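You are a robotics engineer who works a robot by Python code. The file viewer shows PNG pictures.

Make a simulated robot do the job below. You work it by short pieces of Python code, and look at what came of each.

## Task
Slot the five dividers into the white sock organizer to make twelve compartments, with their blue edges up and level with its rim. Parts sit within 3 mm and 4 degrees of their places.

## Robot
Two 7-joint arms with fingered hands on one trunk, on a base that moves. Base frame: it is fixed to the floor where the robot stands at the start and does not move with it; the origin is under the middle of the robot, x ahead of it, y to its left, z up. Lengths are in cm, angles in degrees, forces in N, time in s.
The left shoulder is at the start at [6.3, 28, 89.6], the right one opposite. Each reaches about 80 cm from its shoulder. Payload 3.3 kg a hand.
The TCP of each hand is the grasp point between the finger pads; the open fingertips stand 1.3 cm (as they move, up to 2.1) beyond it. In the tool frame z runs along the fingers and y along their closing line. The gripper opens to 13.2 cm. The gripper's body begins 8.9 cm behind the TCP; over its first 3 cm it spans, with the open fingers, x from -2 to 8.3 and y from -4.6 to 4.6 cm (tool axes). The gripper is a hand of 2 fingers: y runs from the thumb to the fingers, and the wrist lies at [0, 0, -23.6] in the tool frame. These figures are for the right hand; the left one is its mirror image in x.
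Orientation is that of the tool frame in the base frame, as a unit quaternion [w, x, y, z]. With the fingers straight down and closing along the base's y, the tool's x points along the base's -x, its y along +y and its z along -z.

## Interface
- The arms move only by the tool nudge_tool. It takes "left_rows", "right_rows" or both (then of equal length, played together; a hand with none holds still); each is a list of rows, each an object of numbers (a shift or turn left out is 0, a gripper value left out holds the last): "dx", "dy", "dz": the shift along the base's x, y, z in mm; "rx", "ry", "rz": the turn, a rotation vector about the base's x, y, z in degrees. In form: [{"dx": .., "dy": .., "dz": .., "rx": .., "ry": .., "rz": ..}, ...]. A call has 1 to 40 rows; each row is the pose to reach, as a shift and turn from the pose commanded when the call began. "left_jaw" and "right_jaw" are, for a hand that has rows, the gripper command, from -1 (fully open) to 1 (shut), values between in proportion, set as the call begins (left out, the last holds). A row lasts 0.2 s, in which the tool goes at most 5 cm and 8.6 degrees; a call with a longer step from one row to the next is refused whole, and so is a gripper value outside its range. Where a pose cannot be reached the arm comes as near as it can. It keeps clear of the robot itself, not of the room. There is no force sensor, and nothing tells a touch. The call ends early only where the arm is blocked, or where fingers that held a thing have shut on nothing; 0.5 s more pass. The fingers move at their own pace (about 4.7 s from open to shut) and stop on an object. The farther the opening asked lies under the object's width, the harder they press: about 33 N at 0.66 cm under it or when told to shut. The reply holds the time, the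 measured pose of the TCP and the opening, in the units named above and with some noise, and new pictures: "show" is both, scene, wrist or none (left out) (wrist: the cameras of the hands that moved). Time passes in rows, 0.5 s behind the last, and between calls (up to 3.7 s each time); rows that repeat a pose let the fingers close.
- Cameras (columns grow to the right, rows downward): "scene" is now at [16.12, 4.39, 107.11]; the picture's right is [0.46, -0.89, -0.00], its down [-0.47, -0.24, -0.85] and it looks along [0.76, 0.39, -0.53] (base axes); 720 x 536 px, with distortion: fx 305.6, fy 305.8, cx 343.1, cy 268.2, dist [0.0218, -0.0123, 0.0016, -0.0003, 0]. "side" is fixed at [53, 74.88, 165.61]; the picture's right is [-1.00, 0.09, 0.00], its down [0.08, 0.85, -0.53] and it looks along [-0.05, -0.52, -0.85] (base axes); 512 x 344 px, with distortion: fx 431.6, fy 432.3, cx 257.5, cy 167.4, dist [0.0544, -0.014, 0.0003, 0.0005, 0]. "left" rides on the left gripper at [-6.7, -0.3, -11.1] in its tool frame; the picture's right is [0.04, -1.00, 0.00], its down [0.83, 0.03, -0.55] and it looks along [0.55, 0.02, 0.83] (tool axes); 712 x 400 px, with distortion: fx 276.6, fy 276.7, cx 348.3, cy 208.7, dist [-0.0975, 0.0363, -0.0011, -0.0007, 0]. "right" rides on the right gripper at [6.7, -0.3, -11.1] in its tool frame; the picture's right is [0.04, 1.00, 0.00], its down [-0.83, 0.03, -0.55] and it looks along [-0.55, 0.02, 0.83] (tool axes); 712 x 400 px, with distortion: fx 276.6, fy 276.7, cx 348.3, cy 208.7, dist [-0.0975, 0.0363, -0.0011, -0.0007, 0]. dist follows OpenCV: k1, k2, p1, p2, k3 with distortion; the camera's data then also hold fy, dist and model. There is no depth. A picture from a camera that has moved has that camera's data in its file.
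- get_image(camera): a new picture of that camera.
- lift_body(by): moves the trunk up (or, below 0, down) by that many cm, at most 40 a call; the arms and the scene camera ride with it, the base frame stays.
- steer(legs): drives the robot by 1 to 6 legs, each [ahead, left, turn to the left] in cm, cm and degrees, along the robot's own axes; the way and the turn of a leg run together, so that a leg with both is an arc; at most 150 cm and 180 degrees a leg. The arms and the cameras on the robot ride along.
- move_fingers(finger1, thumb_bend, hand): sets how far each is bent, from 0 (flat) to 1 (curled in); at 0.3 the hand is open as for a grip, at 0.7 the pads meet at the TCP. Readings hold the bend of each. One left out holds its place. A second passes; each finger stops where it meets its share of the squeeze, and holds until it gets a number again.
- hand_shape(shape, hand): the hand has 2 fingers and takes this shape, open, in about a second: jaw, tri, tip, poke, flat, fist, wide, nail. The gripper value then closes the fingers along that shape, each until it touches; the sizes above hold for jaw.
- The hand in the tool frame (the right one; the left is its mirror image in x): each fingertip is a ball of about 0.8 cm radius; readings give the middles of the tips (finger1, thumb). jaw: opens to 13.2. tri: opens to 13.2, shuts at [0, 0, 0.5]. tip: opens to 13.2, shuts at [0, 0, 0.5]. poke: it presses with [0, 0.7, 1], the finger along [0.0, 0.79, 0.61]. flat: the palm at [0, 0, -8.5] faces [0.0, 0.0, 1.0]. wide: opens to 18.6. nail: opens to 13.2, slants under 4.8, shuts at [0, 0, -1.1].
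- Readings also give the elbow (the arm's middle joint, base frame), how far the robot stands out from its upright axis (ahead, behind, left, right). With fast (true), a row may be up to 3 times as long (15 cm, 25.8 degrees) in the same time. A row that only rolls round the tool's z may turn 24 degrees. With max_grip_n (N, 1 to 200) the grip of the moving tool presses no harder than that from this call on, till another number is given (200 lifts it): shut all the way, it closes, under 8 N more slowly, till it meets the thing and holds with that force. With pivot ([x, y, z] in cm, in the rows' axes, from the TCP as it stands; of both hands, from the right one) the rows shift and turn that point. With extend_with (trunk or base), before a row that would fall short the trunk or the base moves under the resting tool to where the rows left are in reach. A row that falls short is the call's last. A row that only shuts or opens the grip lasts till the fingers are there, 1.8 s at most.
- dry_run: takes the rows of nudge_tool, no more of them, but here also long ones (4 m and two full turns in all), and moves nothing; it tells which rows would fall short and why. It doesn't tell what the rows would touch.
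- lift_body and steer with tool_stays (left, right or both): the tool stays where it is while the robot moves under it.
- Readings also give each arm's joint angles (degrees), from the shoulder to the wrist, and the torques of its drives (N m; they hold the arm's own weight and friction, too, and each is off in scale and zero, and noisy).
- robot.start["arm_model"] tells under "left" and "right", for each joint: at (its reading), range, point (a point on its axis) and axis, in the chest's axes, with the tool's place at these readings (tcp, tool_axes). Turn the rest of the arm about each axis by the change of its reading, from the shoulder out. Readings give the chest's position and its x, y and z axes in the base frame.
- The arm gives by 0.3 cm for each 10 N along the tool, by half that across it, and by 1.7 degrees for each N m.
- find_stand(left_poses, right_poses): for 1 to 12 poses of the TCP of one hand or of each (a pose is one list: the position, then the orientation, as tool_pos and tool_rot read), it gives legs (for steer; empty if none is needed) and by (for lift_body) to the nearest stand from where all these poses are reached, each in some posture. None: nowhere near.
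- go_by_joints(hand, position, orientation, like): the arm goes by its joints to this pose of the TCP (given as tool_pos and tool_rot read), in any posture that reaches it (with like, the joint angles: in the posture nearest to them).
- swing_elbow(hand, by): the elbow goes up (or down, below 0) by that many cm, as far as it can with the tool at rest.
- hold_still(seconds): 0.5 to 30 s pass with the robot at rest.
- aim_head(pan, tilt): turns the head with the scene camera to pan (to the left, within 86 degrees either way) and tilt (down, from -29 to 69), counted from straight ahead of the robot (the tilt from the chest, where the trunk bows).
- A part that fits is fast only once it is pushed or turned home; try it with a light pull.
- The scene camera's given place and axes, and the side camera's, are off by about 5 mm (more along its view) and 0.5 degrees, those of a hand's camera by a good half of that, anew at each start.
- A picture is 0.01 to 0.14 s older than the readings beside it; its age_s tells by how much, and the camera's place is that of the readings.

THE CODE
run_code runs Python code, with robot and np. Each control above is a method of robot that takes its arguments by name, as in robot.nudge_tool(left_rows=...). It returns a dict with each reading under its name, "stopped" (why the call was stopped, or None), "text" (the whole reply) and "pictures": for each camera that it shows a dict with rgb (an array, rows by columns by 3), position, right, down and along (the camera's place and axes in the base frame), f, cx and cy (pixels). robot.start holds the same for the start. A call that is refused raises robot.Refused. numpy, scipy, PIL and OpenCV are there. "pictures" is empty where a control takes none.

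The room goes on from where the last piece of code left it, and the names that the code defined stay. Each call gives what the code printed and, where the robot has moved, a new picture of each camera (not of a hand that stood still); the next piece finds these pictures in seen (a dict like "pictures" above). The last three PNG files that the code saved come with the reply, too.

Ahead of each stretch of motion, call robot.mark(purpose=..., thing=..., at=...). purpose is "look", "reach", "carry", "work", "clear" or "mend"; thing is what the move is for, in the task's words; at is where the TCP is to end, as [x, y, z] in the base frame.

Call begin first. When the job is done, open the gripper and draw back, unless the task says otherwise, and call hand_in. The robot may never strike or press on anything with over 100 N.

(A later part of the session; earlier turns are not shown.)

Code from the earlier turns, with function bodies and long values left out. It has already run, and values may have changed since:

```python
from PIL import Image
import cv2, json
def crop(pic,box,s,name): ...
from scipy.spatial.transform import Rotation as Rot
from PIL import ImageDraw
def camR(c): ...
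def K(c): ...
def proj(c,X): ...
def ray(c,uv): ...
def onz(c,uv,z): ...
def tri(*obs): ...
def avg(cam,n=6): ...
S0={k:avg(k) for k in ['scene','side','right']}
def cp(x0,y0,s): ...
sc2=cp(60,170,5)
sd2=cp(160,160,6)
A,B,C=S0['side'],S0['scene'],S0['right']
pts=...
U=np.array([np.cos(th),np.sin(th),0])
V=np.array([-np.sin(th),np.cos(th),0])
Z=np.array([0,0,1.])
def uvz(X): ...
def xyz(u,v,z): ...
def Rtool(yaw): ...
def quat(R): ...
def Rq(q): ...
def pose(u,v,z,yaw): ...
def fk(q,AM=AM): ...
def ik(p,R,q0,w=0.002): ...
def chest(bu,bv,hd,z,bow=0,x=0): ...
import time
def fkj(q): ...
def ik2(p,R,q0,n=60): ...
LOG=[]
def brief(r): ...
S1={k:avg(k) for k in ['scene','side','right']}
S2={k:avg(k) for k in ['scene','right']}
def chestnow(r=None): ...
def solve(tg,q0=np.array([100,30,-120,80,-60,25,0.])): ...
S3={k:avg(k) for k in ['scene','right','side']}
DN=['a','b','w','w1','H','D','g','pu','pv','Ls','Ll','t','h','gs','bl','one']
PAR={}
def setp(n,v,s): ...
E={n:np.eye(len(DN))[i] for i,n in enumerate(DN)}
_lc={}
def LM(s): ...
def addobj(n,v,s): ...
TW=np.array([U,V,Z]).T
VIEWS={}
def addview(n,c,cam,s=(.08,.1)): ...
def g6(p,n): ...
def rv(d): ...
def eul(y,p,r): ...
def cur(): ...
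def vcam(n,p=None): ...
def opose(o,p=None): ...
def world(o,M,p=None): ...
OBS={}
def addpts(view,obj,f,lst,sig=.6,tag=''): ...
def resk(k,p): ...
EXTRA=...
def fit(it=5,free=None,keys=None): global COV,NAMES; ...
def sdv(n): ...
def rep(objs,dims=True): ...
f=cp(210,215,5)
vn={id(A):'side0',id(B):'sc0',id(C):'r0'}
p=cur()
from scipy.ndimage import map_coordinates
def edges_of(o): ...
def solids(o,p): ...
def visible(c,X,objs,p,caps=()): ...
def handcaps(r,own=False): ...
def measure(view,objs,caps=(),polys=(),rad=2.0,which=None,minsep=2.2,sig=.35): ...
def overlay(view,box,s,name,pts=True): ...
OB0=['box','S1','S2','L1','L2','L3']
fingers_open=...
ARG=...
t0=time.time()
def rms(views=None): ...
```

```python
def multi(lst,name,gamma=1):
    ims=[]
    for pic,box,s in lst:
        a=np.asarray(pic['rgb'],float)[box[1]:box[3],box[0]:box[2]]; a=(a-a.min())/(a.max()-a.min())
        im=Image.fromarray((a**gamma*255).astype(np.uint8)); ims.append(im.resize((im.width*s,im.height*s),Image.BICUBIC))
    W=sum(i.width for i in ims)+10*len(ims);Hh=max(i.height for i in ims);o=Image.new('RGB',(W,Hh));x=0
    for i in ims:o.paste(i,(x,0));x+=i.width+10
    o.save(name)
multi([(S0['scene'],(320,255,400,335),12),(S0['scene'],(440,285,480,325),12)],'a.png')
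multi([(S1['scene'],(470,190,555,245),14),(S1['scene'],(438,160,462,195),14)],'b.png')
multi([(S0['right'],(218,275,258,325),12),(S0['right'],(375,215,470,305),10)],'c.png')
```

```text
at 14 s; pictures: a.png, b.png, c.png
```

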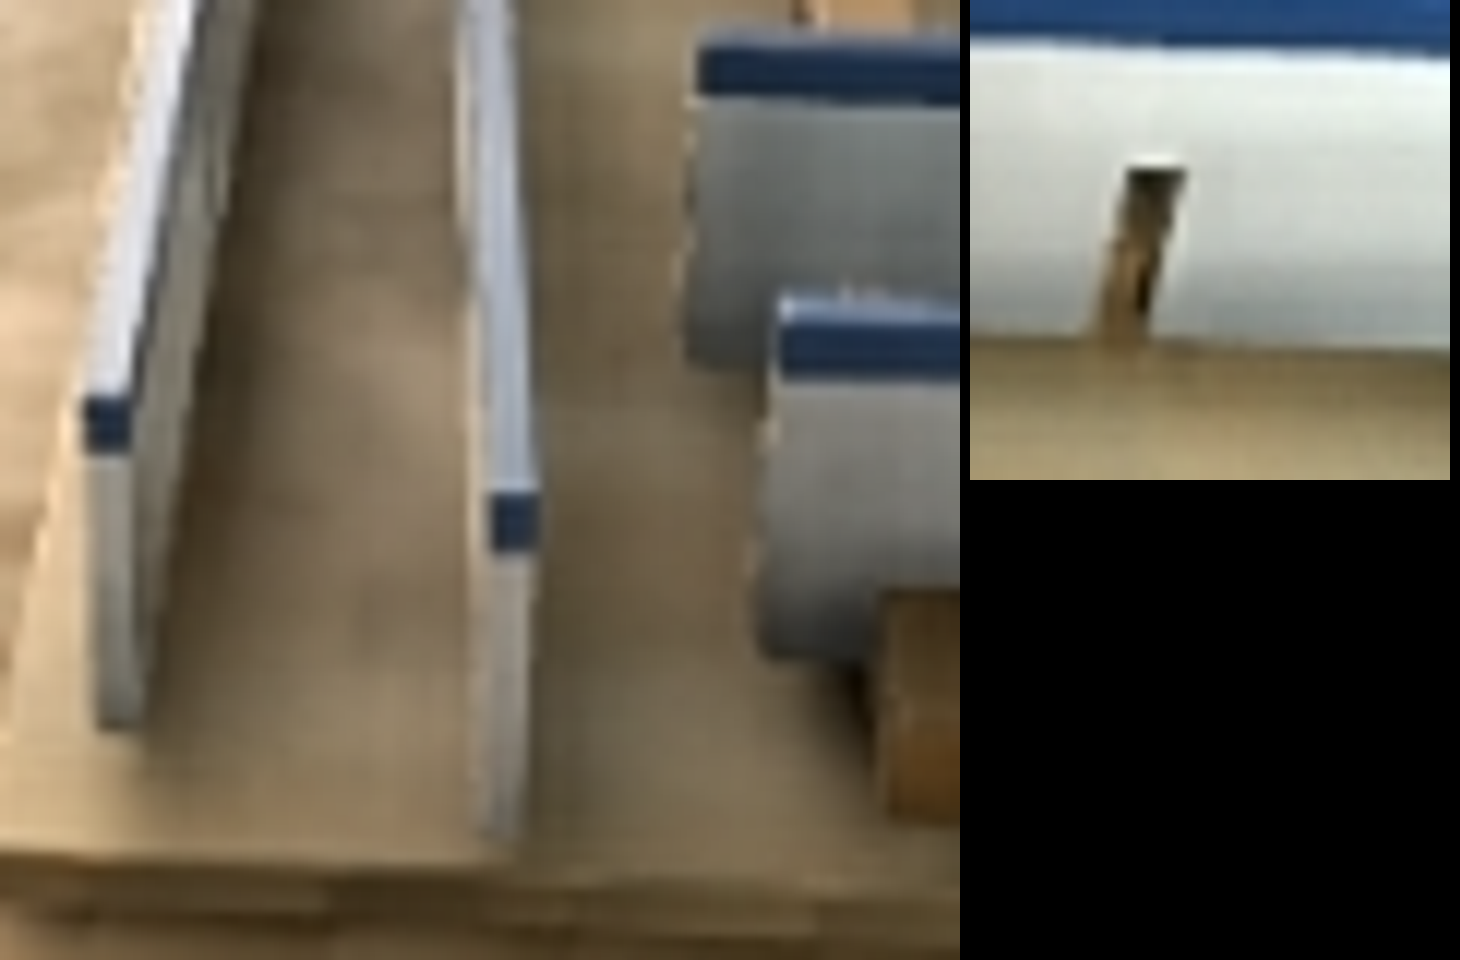

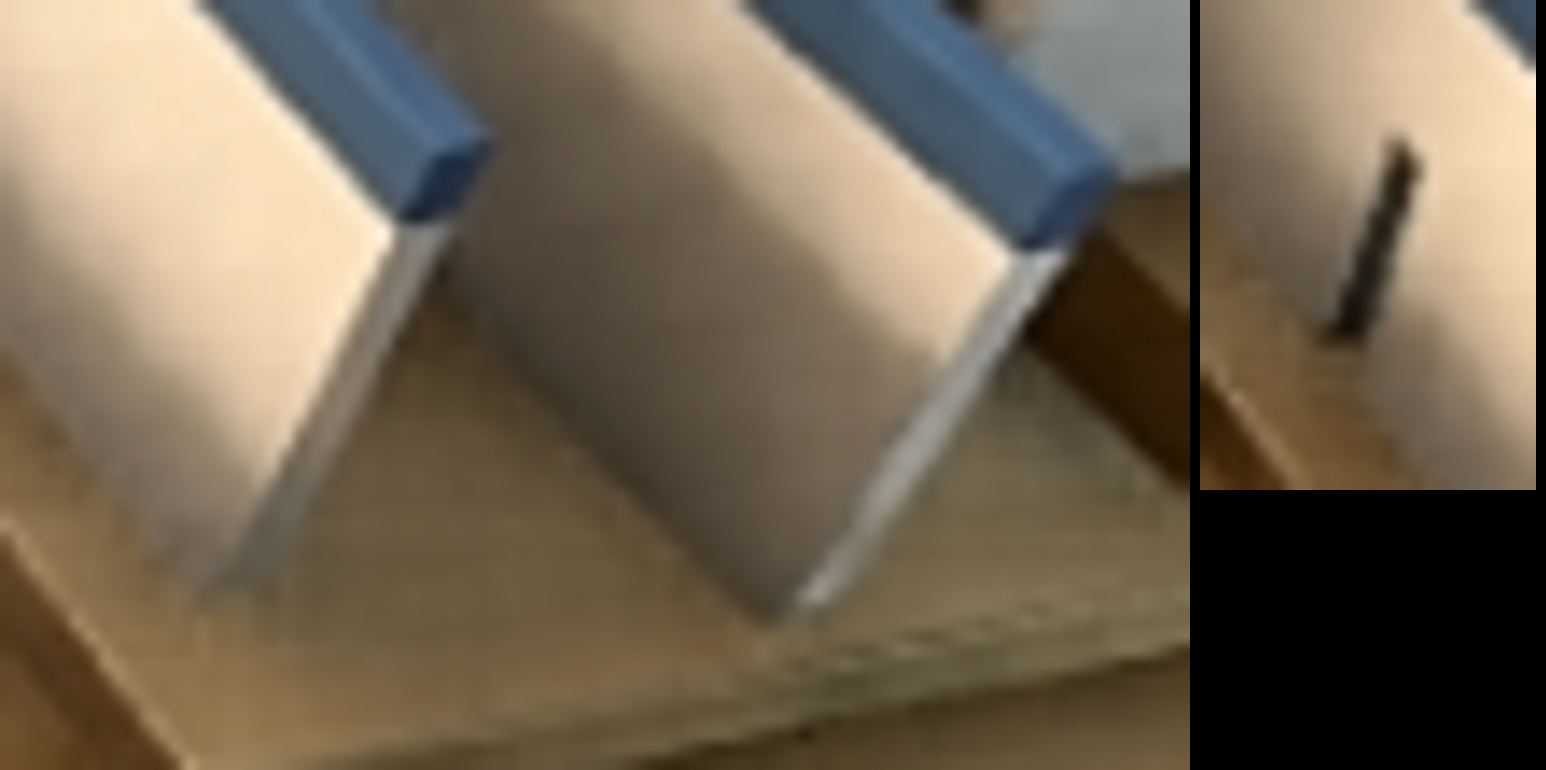

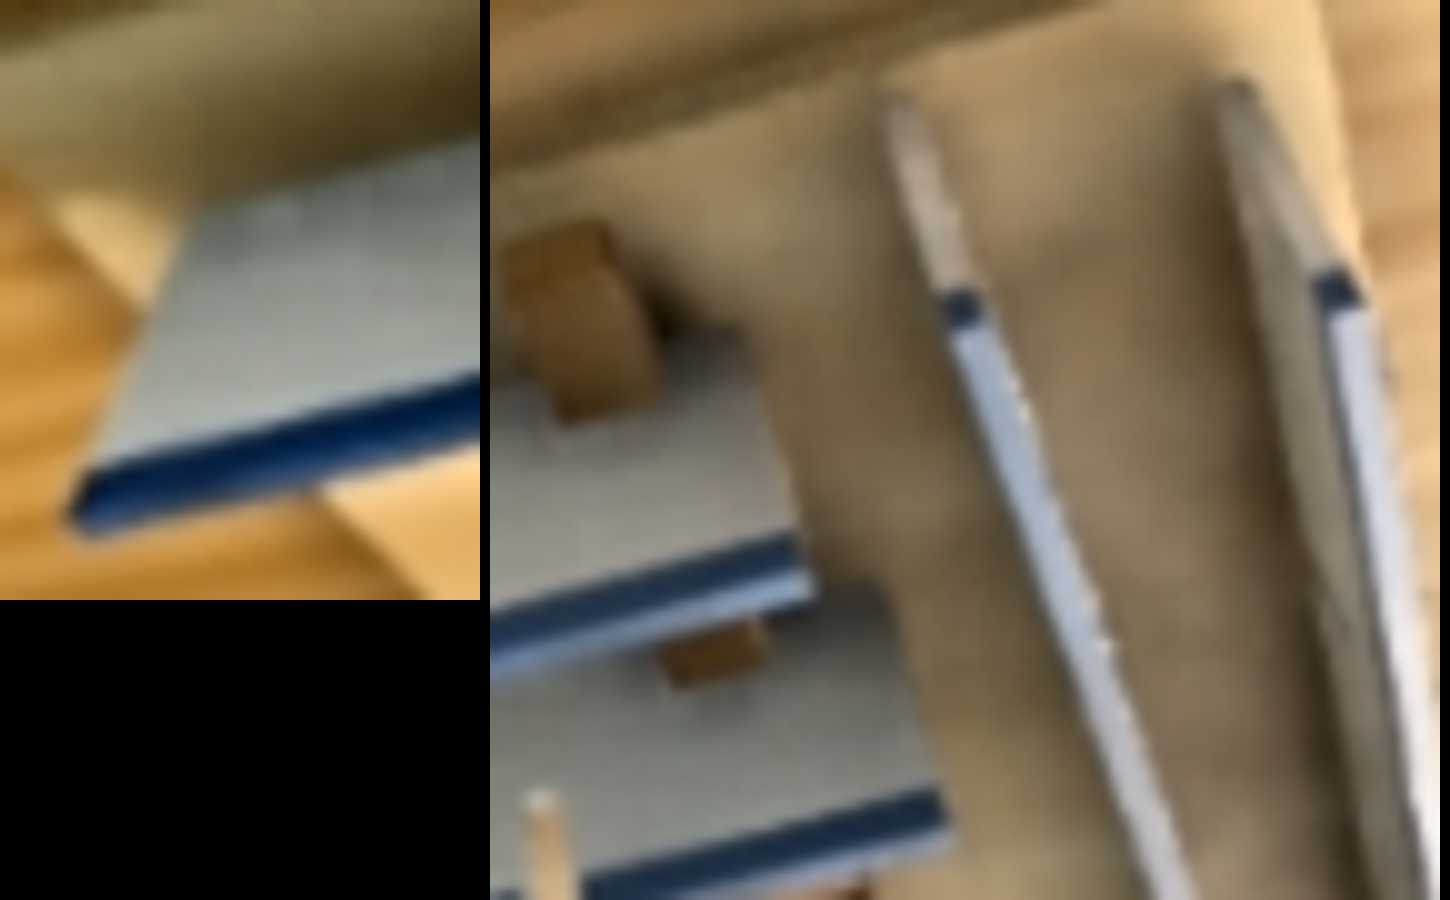

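```python
CMD=[xyz(59,12,96),Rtool(23+90)]
def mkrows(way,vmax=3.5,wmax=7,hold=0,ease=True,cmd=None):
    # way: list of (pos,R); corners rounded by smoothing
    cmd=cmd or CMD
    X=[np.zeros(6)]+[np.r_[p-cmd[0],Rot.from_matrix(R@cmd[1].T).as_rotvec(degrees=True)] for p,R in way]; X=np.array(X)
    d=np.diff(X,axis=0); s=np.r_[0,np.cumsum(np.maximum(np.maximum(np.linalg.norm(d[:,:3],axis=1)/vmax,np.linalg.norm(d[:,3:],axis=1)/wmax),1e-6))]
    n=int(np.ceil(s[-1]-1e-6)); w=np.ones(max(n,1))
    if ease and n>=3: w=np.r_[.33,.67,np.ones(n-2),.67,.33]
    t=np.cumsum(w)/w.sum()*s[-1]; Y=np.array([np.interp(t,s,X[:,i]) for i in range(6)]).T
    Y=np.r_[Y,np.tile(Y[-1],(hold,1))]
    return [dict(zip(['dx','dy','dz','rx','ry','rz'],map(float,np.r_[y[:3]*10,y[3:]]))) for y in Y]
def move(way,width=None,**k):
    ex={a:k.pop(a) for a in ['max_grip_n'] if a in k}
    rows=mkrows(way,**k)
    if width is not None: ex['right_jaw']=float(1-2*width/13.2)
    r=robot.nudge_tool(right_rows=rows,**ex); CMD[:]=[way[-1][0].copy(),way[-1][1].copy()]; brief(r)
    print('  rows',len(rows),'cmd',uvz(CMD[0]),'meas-cmd',uvz(np.array(r['right_tool_pos'])-CMD[0]),'tips',r['right_fingertips'],'chest',r['chest position'])
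    tail=r['text'].split('head pan')[1].split('\n')[1:]
    if tail: print(tail)
    return r
def W(u,v,z,yaw): return (xyz(u,v,z),Rtool(23+yaw))
way=[W(56.0,-18.5,88,90.36)]
print(robot.dry_run(right_rows=mkrows(way))['text'])
robot.mark(purpose='reach',thing='first short divider',at=xyz(56,-18.5,83).tolist())
r=move(way,width=2.6,vmax=2.2)
S4={k:avg(k) for k in ['scene','right','side']}
```

```text
every row is in reach
right fingertips at the last pose, as now bent (base frame): [[52.0, 1.9, 87.5], [65.6, 7.8, 87.5]]
t 18.9 stop None uvz [ 56.06 -18.6   88.06] yaw-23,p,r [90.41  0.06  0.1 ] w 2.55 q [96.5, 106.5, -117.2, 106.1, -70.0, -7.5, -60.0] tq [0.93, -0.87, 4.97, 0.56, -0.02, -0.06, 0.02]
  rows 17 cmd [ 56.  -18.5  88. ] meas-cmd [ 0.06 -0.1   0.06] tips [[-0.03, 2.01, 0.49], [0.02, -2.22, 0.55]] chest [2.89, 26.18, 127.85]
at 19 s; pictures: scene, right, side
```

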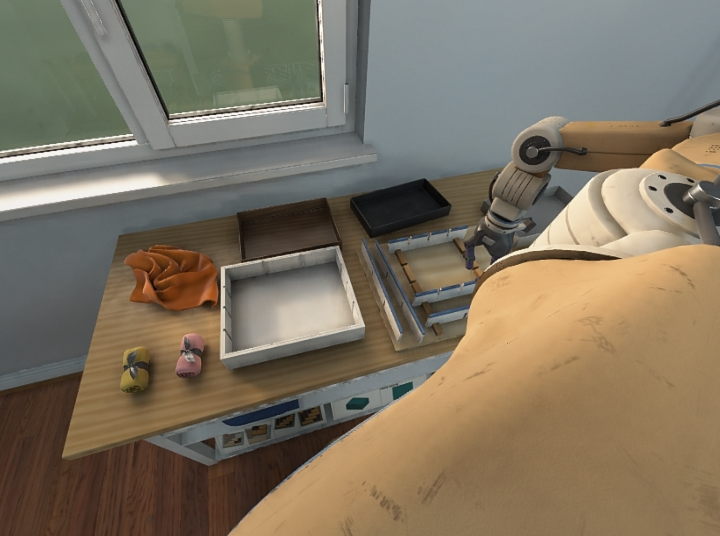

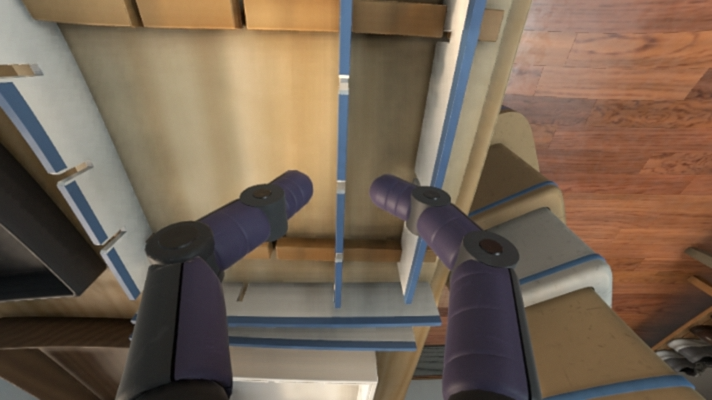

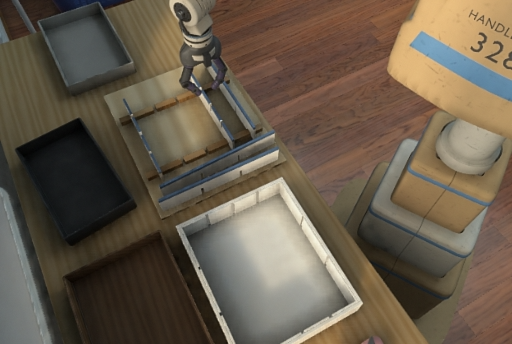

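```python
fing26=[[(112,400),(146,262),(142,235),(195,215),(240,185),(295,165),(319,182),(312,205),(285,240),(226,275),(236,400)],[(440,400),(446,272),(405,226),(366,200),(370,175),(390,170),(445,188),(480,222),(523,248),(544,400)]]
addview('r4',S4['right'],'right'); ARG['r4']=dict(polys=fing26)
measure('r4',OB0,rad=3,**ARG['r4']); overlay('r4',(0,0,560,400),3,'a.png')
fit(3); measure('r4',OB0,rad=1.5,**ARG['r4']); fit(3)
rep(OB0+['mright','vr3','vr4']); rms(['r4']); overlay('r4',(0,0,560,400),3,'b.png')
def toolpose(r): return np.array(r['right_tool_pos']),Rq(r['right_tool_rot'])
c=vcam('r4');t_,R_=toolpose(LOG[-1])
for nm,uv,x in [('DIP',(261,195),.95),('DIP',(429,196),.95),('PIP',(180,241),1.1),('PIP',(490,247),1.1),('tip',(294,189),0),('tip',(388,192),0)]:
    o=(c['position']-t_)@R_; d=ray(c,uv)[0]@R_; print(nm,o+d*(x-o[0])/d[0])
```

```text
{'a': 12.468, 'b': 15.21, 'w': 0.956, 'w1': 0.631, 'H': 5.567, 'D': 4.729, 'g': 0.577, 'pu': 5.863, 'pv': 9.648, 'Ls': 11.83, 'Ll': 14.581, 't': 0.508, 'h': 4.965, 'gs': 0.583, 'bl': 0.772, 'one': 1.0, 'fscene': 0.064, 'fright': 0.238, 'fside': 0.009}
box [63.49 24.17 84.14 -0.49 -0.    0.01] +- [0.06 0.06 0.19 0.07 0.01 0.01]
S1 [ 56.01 -16.74  84.15  90.42   0.    -0.01] +- [0.07 0.07 0.19 0.08 0.01 0.16]
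S2 [ 74.   -16.57  84.16  90.4    0.     0.22] +- [0.07 0.07 0.19 0.08 0.01 0.12]
L1 [ 50.04 -20.2   84.15  90.4   -0.     0.  ] +- [0.07 0.07 0.19 0.08 0.01 0.07]
L2 [60.84 -2.01 84.15  2.57  0.   -0.  ] +- [0.06 0.06 0.19 0.08 0.01 0.01]
L3 [62.33  1.75 84.15 -0.22  0.   -0.  ] +- [0.06 0.06 0.19 0.08 0.01 0.01]
mright [ 0.26  0.02  0.36  0.31 -0.12 -0.15] +- [0.06 0.11 0.17 0.05 0.06 0.07]
vr3 [-0.04  0.    0.02  0.14 -0.12 -0.  ] +- [0.06 0.05 0.05 0.05 0.06 0.05]
vr4 [ 0.03 -0.04 -0.01  0.05 -0.   -0.  ] +- [0.06 0.06 0.05 0.05 0.05 0.05]
{('r4', 'box'): (206, 0.23), ('r4', 'S1'): (390, 0.41), ('r4', 'S2'): (691, 0.16), ('r4', 'L1'): (547, 0.18), ('r4', 'L2'): (444, 0.17), ('r4', 'L3'): (369, 0.16)}
DIP [ 0.95 -2.92 -2.  ]
DIP [ 0.95  3.53 -1.69]
PIP [ 1.1  -4.55 -4.93]
PIP [ 1.1   4.6  -4.82]
tip [ 0.   -2.08  0.17]
tip [0.   2.25 0.16]
at 19 s; pictures: a.png, b.png
```

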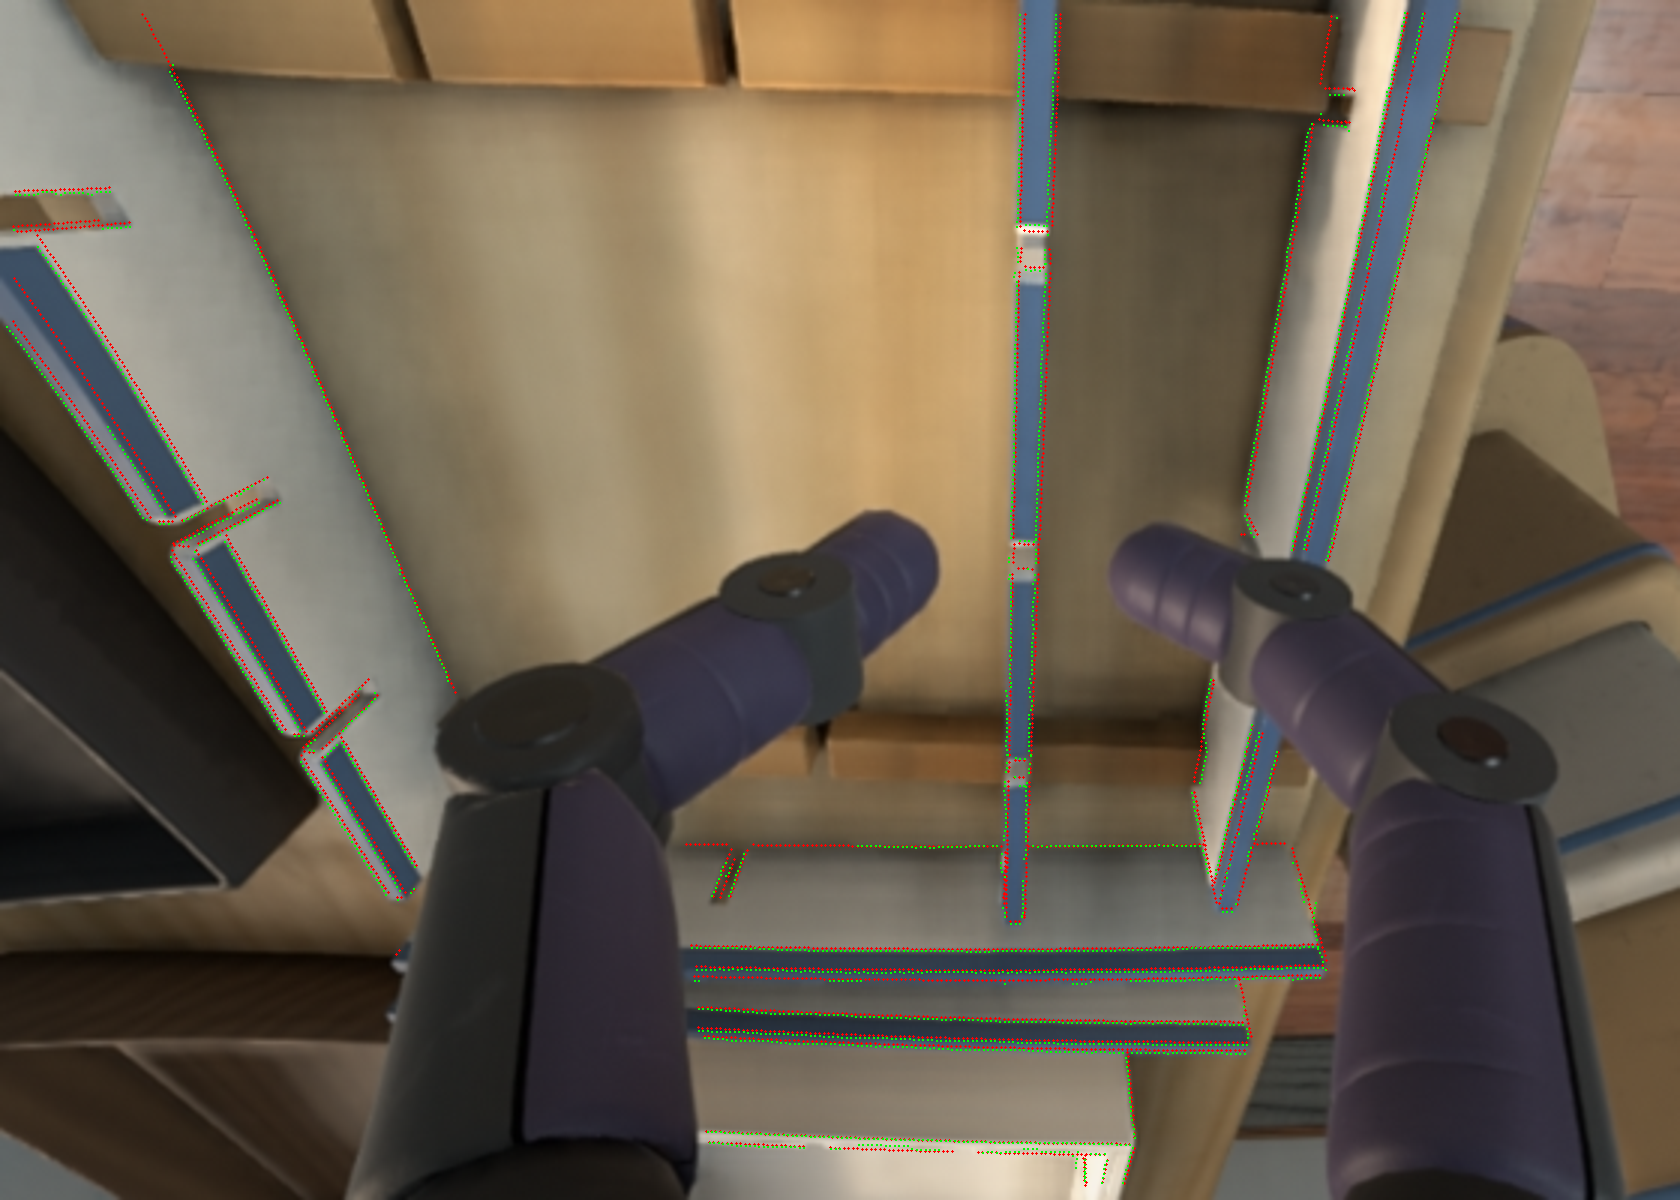

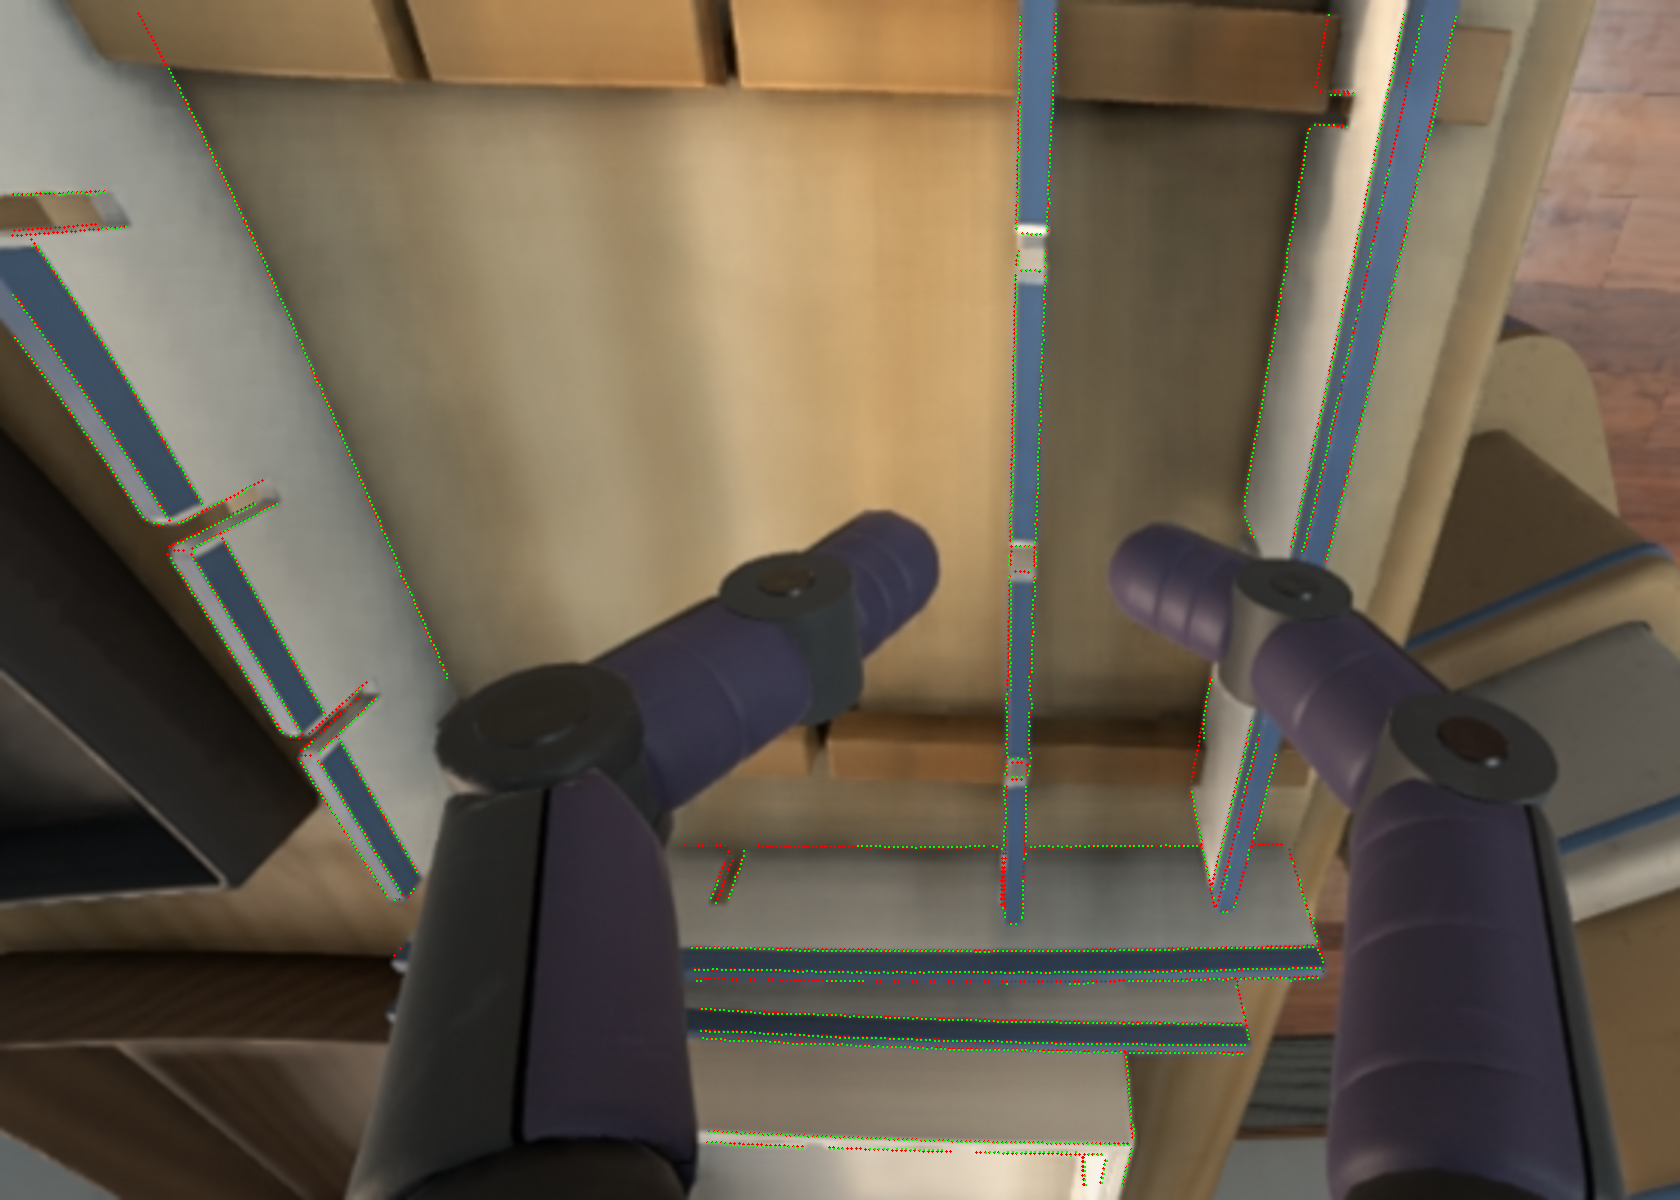

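```python
r=move([W(55.93,-18.5,83.0,90.36)],vmax=1.7)
r=move([tuple(CMD)],width=0,hold=0)
S5={k:avg(k,4) for k in ['right']}
```

```text
t 20.1 stop None uvz [ 55.85 -18.45  83.09] yaw-23,p,r [90.41  0.03  0.25] w 2.55 q [92.9, 100.3, -129.7, 101.2, -53.5, -7.2, -60.0] tq [1.4, 0.06, 4.44, 0.54, 0.03, -0.13, -0.01]
  rows 5 cmd [ 55.93 -18.5   83.  ] meas-cmd [-0.08  0.05  0.09] tips [[-0.03, 2.01, 0.49], [0.02, -2.22, 0.55]] chest [2.91, 26.19, 127.85]
t 21.9 stop None uvz [ 55.86 -18.44  83.11] yaw-23,p,r [90.41  0.06  0.1 ] w 0.19 q [93.0, 100.5, -129.7, 101.3, -53.5, -7.3, -60.0] tq [1.46, -0.33, 4.01, 0.52, -0.12, 0.0, -0.01]
  rows 1 cmd [ 55.93 -18.5   83.  ] meas-cmd [-0.07  0.06  0.11] tips [[0.04, 0.81, 0.43], [0.03, -0.69, 0.28]] chest [2.91, 26.19, 127.85]
at 22 s; pictures: scene, right, side
```

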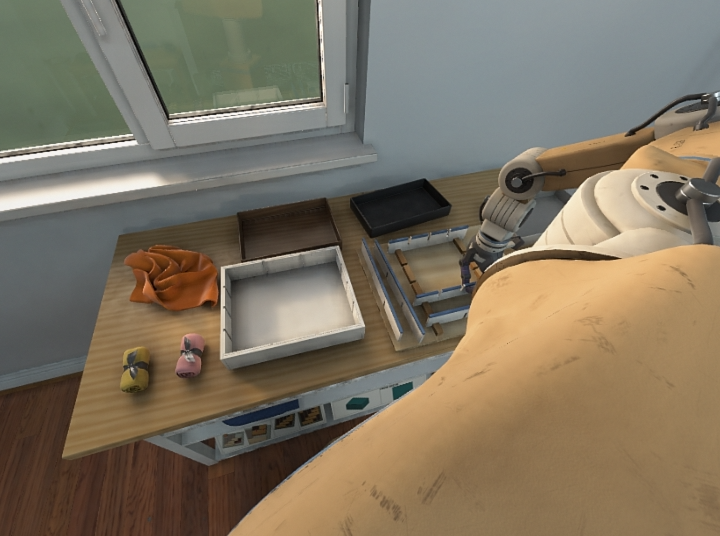

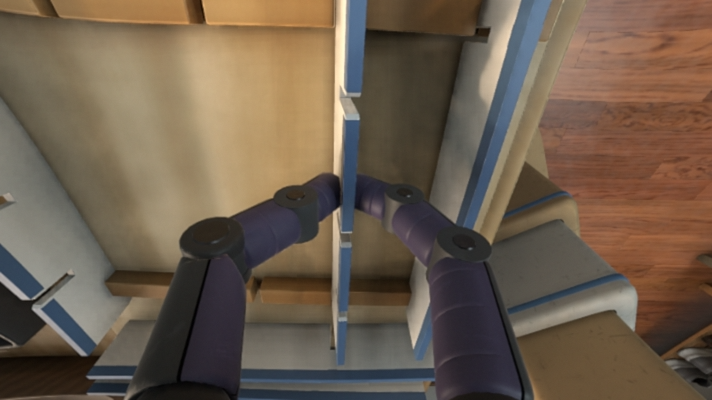

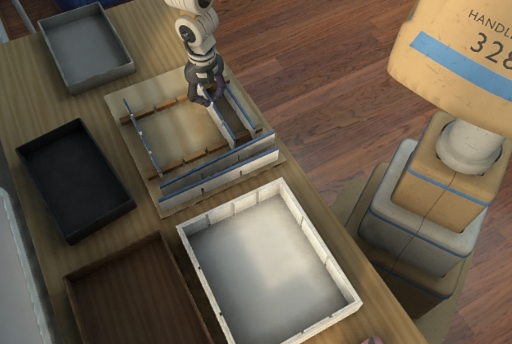

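```python
_old_edges=edges_of
def edges_of(o):
    if o[:3]=='box': return _old_edges('box')
    L=[]; S=o[0]=='S'; l='Ls' if S else 'Ll'; full=[f'-{l}',l]; short=[f'.3*one-{l}',f'{l}-.3*one']
    def cuts(g): return ['-Ls',f'-pu-{g}',f'-pu+{g}',f'-{g}',g,f'pu-{g}',f'pu+{g}','Ls'] if S else ['.3*one-Ll',f'-pv/2-{g}',f'-pv/2+{g}',f'pv/2-{g}',f'pv/2+{g}','Ll-.3*one']
    top,bot=(cuts('.45*one'),short) if S else (full,cuts('.45*one'))
    for s in '+-':
        for i in range(0,len(top),2): L+=[(f'{top[i]},{s}t/2,0',f'{top[i+1]},{s}t/2,0'),(f'{top[i]},{s}t/2,-bl',f'{top[i+1]},{s}t/2,-bl')]
        for i in range(0,len(bot),2): L.append((f'{bot[i]},{s}t/2,-h',f'{bot[i+1]},{s}t/2,-h'))
        for x in full: L.append((f'{x},{s}t/2,0',f'{x},{s}t/2,.6*one-h'))
        for x in cuts('gs/2')[1:-1]: L.append((f'{x},{s}t/2,-h/2',f'{x},{s}t/2,'+('-.3' if S else '.3*one-h')))
        if S:
            for x in top[1:-1]: L.append((f'{x},{s}t/2,0',f'{x},{s}t/2,-bl'))
    for x in top: L.append((f'{x},-t/2,0',f'{x},t/2,0'))
    for x in full: L+=[(f'{x},-t/2,-bl',f'{x},t/2,-bl')]
    return L
_old_solids=solids
def solids(o,p): return _old_solids('box' if o[:3]=='box' else o,p)
multi([(S5['right'],(300,0,400,190),7),(S5['right'],(300,190,400,380),7)],'a.png')
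fingS=[[(120,400),(176,262),(176,228),(230,211),(275,188),(325,169),(343,175),(343,207),(320,238),(252,270),(243,400)],[(431,400),(424,270),(382,226),(353,212),(355,172),(385,177),(422,187),(457,218),(494,240),(531,400)]]
addview('r5',S5['right'],'right')
measure('r5',OB0,rad=2.5,polys=fingS+[[(325,0),(372,0),(355,372),(325,372)]],which=['S2','L1','L2','L3']); fit(3)
measure('r5',OB0,rad=1.5,polys=fingS+[[(325,0),(372,0),(355,372),(325,372)]],which=['S2','L1','L2','L3']); fit(2)
rep(['vr5','mright','S1'])
```

```text
{'a': 12.471, 'b': 15.213, 'w': 0.956, 'w1': 0.63, 'H': 5.567, 'D': 4.73, 'g': 0.579, 'pu': 5.874, 'pv': 9.642, 'Ls': 11.814, 'Ll': 14.589, 't': 0.509, 'h': 4.978, 'gs': 0.569, 'bl': 0.776, 'one': 1.0, 'fscene': 0.109, 'fright': 0.234, 'fside': 0.062}
vr5 [ 0.02  0.03  0.05 -0.   -0.04 -0.01] +- [0.05 0.05 0.04 0.05 0.05 0.04]
mright [ 0.25  0.02  0.39  0.31 -0.12 -0.16] +- [0.06 0.11 0.17 0.04 0.06 0.07]
S1 [ 56.02 -16.74  84.13  90.42   0.    -0.03] +- [0.06 0.06 0.19 0.07 0.01 0.16]
at 22 s; pictures: a.png
```

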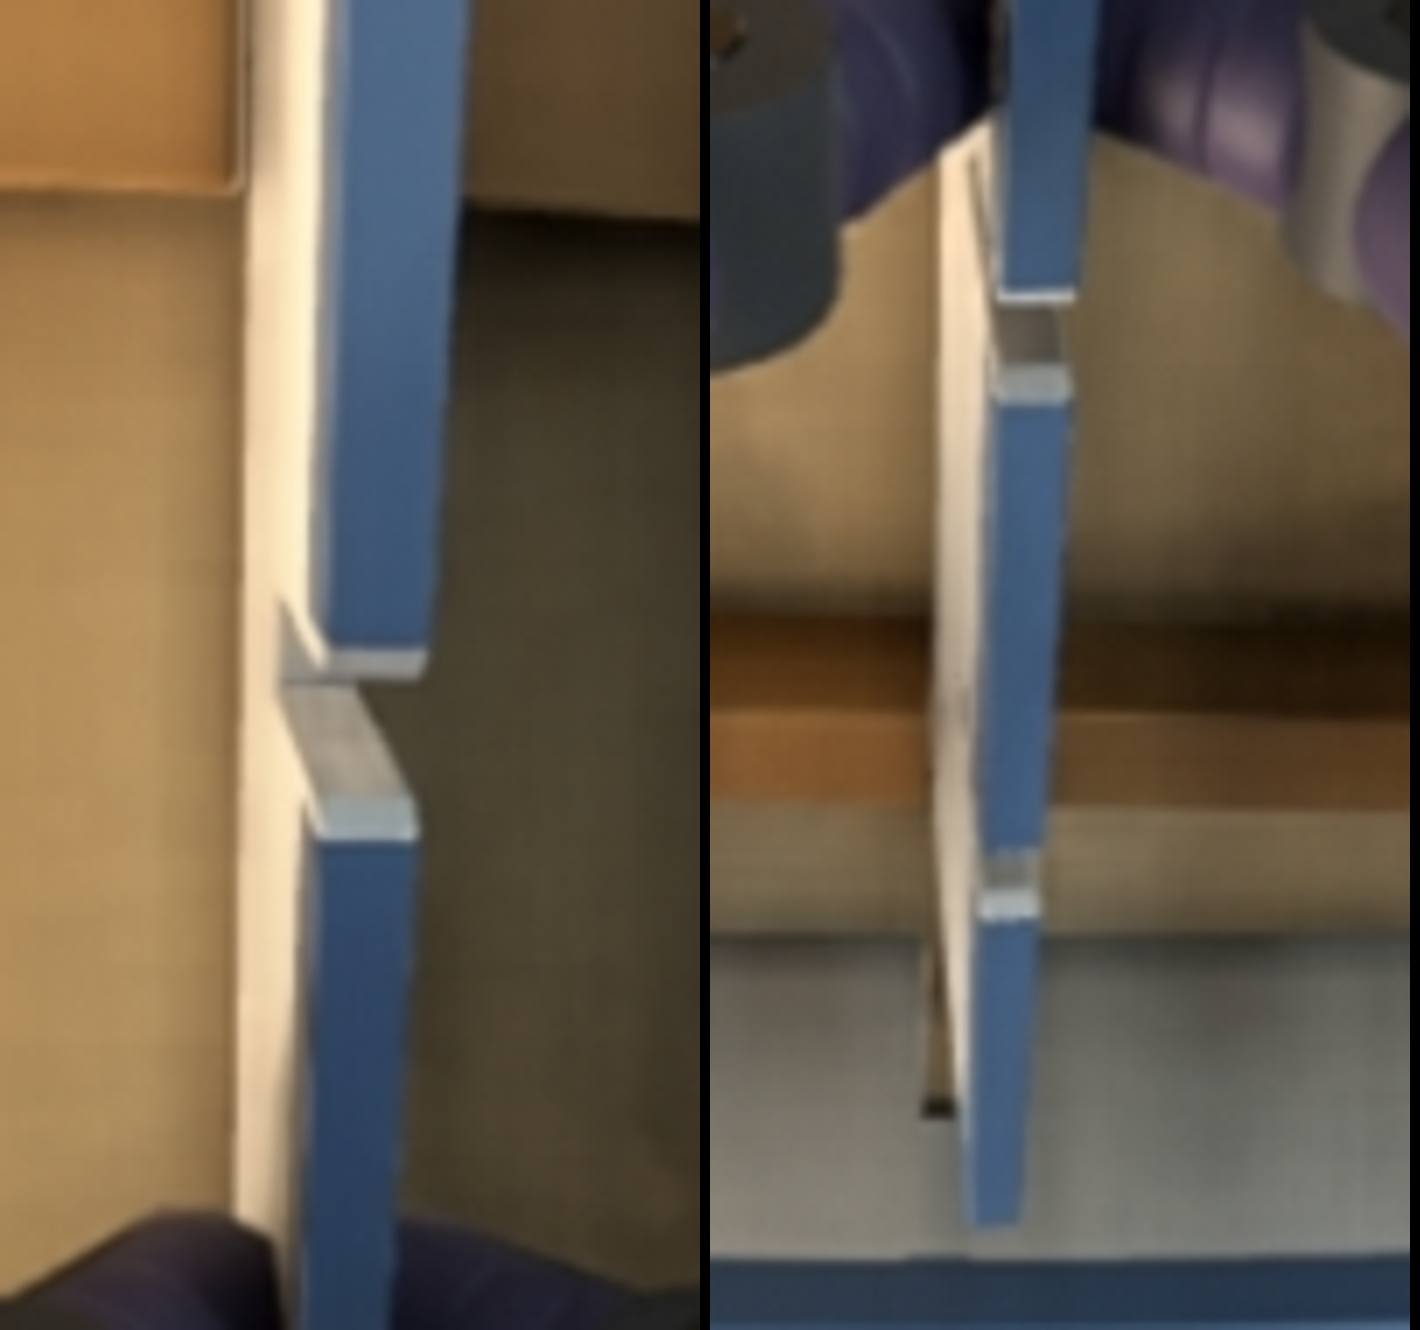

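```python
def six(n): return [f'{n}.{i}' for i in range(6)]
addobj('S1g',g6(cur(),'S1')+[0,0,0,0,0,-5],[1,1,1,3,3,10])
addpts('r5','S1g',cp(300,0,7),[('-pu-.45*one,0,0',378,649),('-pu+.45*one,0,0',367,839)],.4)
addpts('r5','S1g',cp(300,190,7),[('-.45,0,0',328,290),('.45,0,0',323,402),('pu-.45*one,0,0',302,850),('pu+.45*one,0,0',298,920),('Ls,0,0',287,1224)],.4,tag='b')
fit(4,six('S1g'))
for rad in (3,1.5):
    measure('r5',['S1g','S2','L1','L2','L3'],rad=rad,polys=fingS,which=['S1g']); fit(4,six('S1g')); rep(['S1g'],False)
rms(['r5']); print([resk(k,cur()) for k in OBS if k[1]=='S1g' and k[2]!='e'])
overlay('r5',(280,0,420,380),4,'a.png')
```

```text
S1g [ 55.54 -16.75  84.3   90.31   0.63  -6.26] +- [0.   0.01 0.01 0.02 0.1  0.05]
S1g [ 55.54 -16.75  84.3   90.3    0.64  -6.29] +- [0.   0.01 0.01 0.02 0.09 0.05]
{('r5', 'S2'): (404, 0.23), ('r5', 'L1'): (626, 0.28), ('r5', 'L2'): (459, 0.16), ('r5', 'L3'): (181, 0.17), ('r5', 'S1g'): (588, 0.25)}
[array([-0.27,  0.37,  0.38,  0.27]), array([ 0.56,  0.49,  0.03,  0.33, -1.2 ,  2.49,  0.27,  1.8 , -0.52,
        0.82])]
at 22 s; pictures: a.png
```

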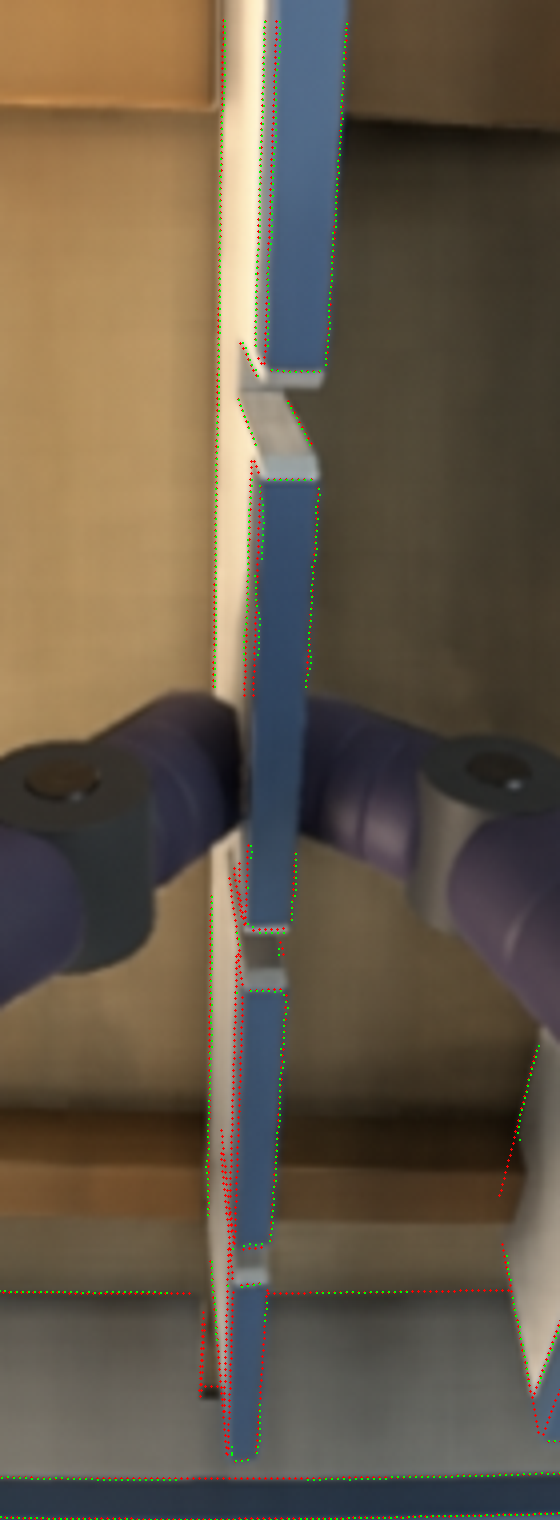

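```python
robot.mark(purpose='carry',thing='first short divider',at=xyz(61.7,29,83).tolist())
r=move([W(56.0,-18.5,85.2,90.36)],vmax=.5,max_grip_n=14)
S6={k:avg(k,4) for k in ['right']}
```

```text
t 23.6 stop None uvz [ 56.02 -18.66  85.14] yaw-23,p,r [90.41  0.06  0.1 ] w 0.12 q [88.0, 102.7, -119.8, 103.9, -58.5, -6.9, -59.6] tq [1.4, -0.25, 4.16, 0.44, 0.07, -0.04, 0.0]
  rows 7 cmd [ 56.  -18.5  85.2] meas-cmd [ 0.02 -0.16 -0.06] tips [[0.1, 0.77, 0.55], [-0.02, -0.73, 0.32]] chest [2.9, 26.18, 127.84]
at 24 s; pictures: scene, right, side
```

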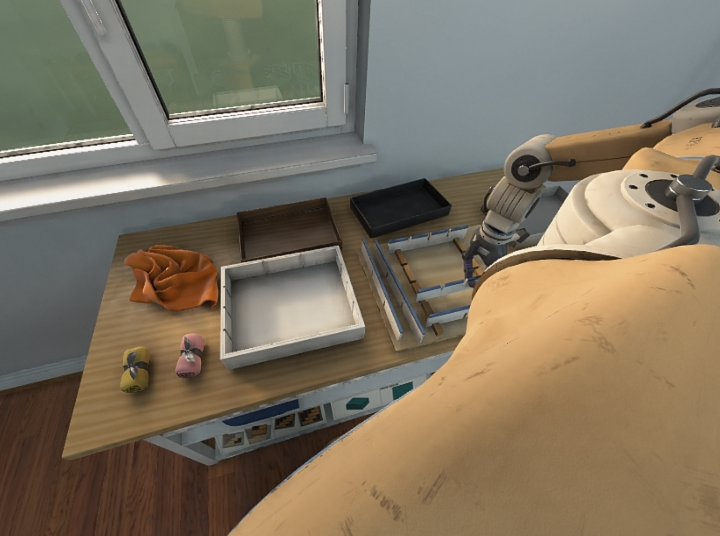

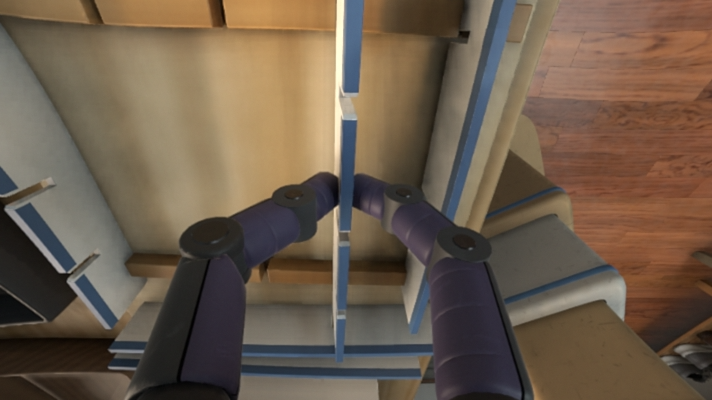

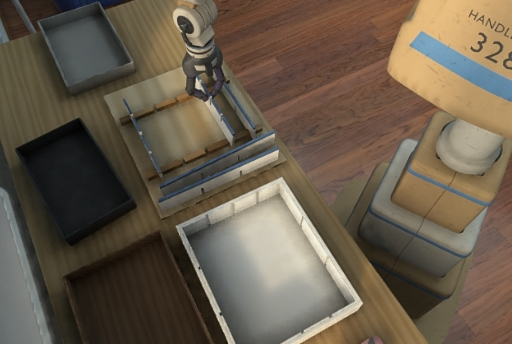

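```python
def to6(t,R): return np.r_[t@TW,Rot.from_matrix(TW.T@R).as_euler('ZYX',degrees=True)]
def from6(x): return TW@np.array(x[:3],float),TW@eul(*x[3:])
def incam(view,o):
    c=vcam(view);Rc=camR(c);t,R=opose(o);return Rc@(t-c['position']),Rc@R
HELD=dict(rel=incam('r5','S1g'),name='S1g',kind='S')
STATIC=['box','S2','L1','L2','L3']; NV=[5]
shoulder=[[(500,180),(520,248),(478,268),(460,340),(720,536),(720,0)]]
def observe(pics=None,held=True,polys=None,ext=False,rads=(3,2,1.2),free=[]):
    NV[0]+=1; n=NV[0]; v=f'r{n}'; polys=fingS if polys is None else polys
    pics=pics or {k:avg(k,4) for k in (['right','scene','side'] if ext else ['right'])}
    addview(v,pics['right'],'right'); objs=list(STATIC); vs={v:dict(polys=polys)}
    if ext:
        addview(f'sc{n}',pics['scene'],'scene'); addview(f'side{n}',pics['side'],'side')
        vs[f'sc{n}']=dict(polys=shoulder,caps=handcaps(LOG[-1])); vs[f'side{n}']=dict(caps=handcaps(LOG[-1]))
    def place():
        c=vcam(v);Rc=camR(c); addobj(h,to6(c['position']+Rc.T@HELD['rel'][0],Rc.T@HELD['rel'][1]),[.3,.3,.3,2,2,3])
    if held: h=f"{HELD['kind']}h{n}"; place(); objs.append(h)
    for rad in rads:
        for w,a in vs.items(): measure(w,objs,rad=rad if w==v else min(rad,1.5),which=STATIC,**a)
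        fit(3,sum([six('v'+w) for w in vs],[])+free,[k for k in OBS if k[0] in vs])
        if held: place()
    if held:
        for rad in rads:
            for w,a in vs.items(): measure(w,objs,rad=rad if w==v else min(rad,1.5),which=[h],**a)
            fit(3,six(h),[k for k in OBS if k[1]==h])
        HELD.update(rel=incam(v,h),name=h); rep([h],False)
        t,R=opose(h);c=vcam(v,{**cur(),**{k:0 for k in six('v'+v)}});Rc=camR(c);t_,R_=toolpose(LOG[-1]);Rr=R_@np.diag([-1.,1,-1])
        print('in hand',(c['position']+Rc.T@HELD['rel'][0]-t_)@Rr,Rot.from_matrix(Rr.T@Rc.T@HELD['rel'][1]).as_euler('ZYX',degrees=True))
    rep(['v'+w for w in vs],False); rms(list(vs)); return v
v=observe(S6); overlay(v,(200,0,520,400),3,'a.png')
```

```text
Sh6 [ 55.44 -16.76  86.45  89.84   1.78  -5.1 ] +- [0.   0.01 0.02 0.02 0.13 0.05]
in hand [1.81 0.54 1.29] [-0.08  1.2  -4.98]
vr6 [ 0.12  0.21  0.02 -0.52  0.43 -0.31] +- [0 0 0 0 0 0]
{('r6', 'box'): (10, 0.35), ('r6', 'S2'): (627, 0.4), ('r6', 'L1'): (141, 0.71), ('r6', 'L2'): (468, 0.41), ('r6', 'L3'): (403, 0.27), ('r6', 'Sh6'): (442, 0.23)}
at 24 s; pictures: a.png
```

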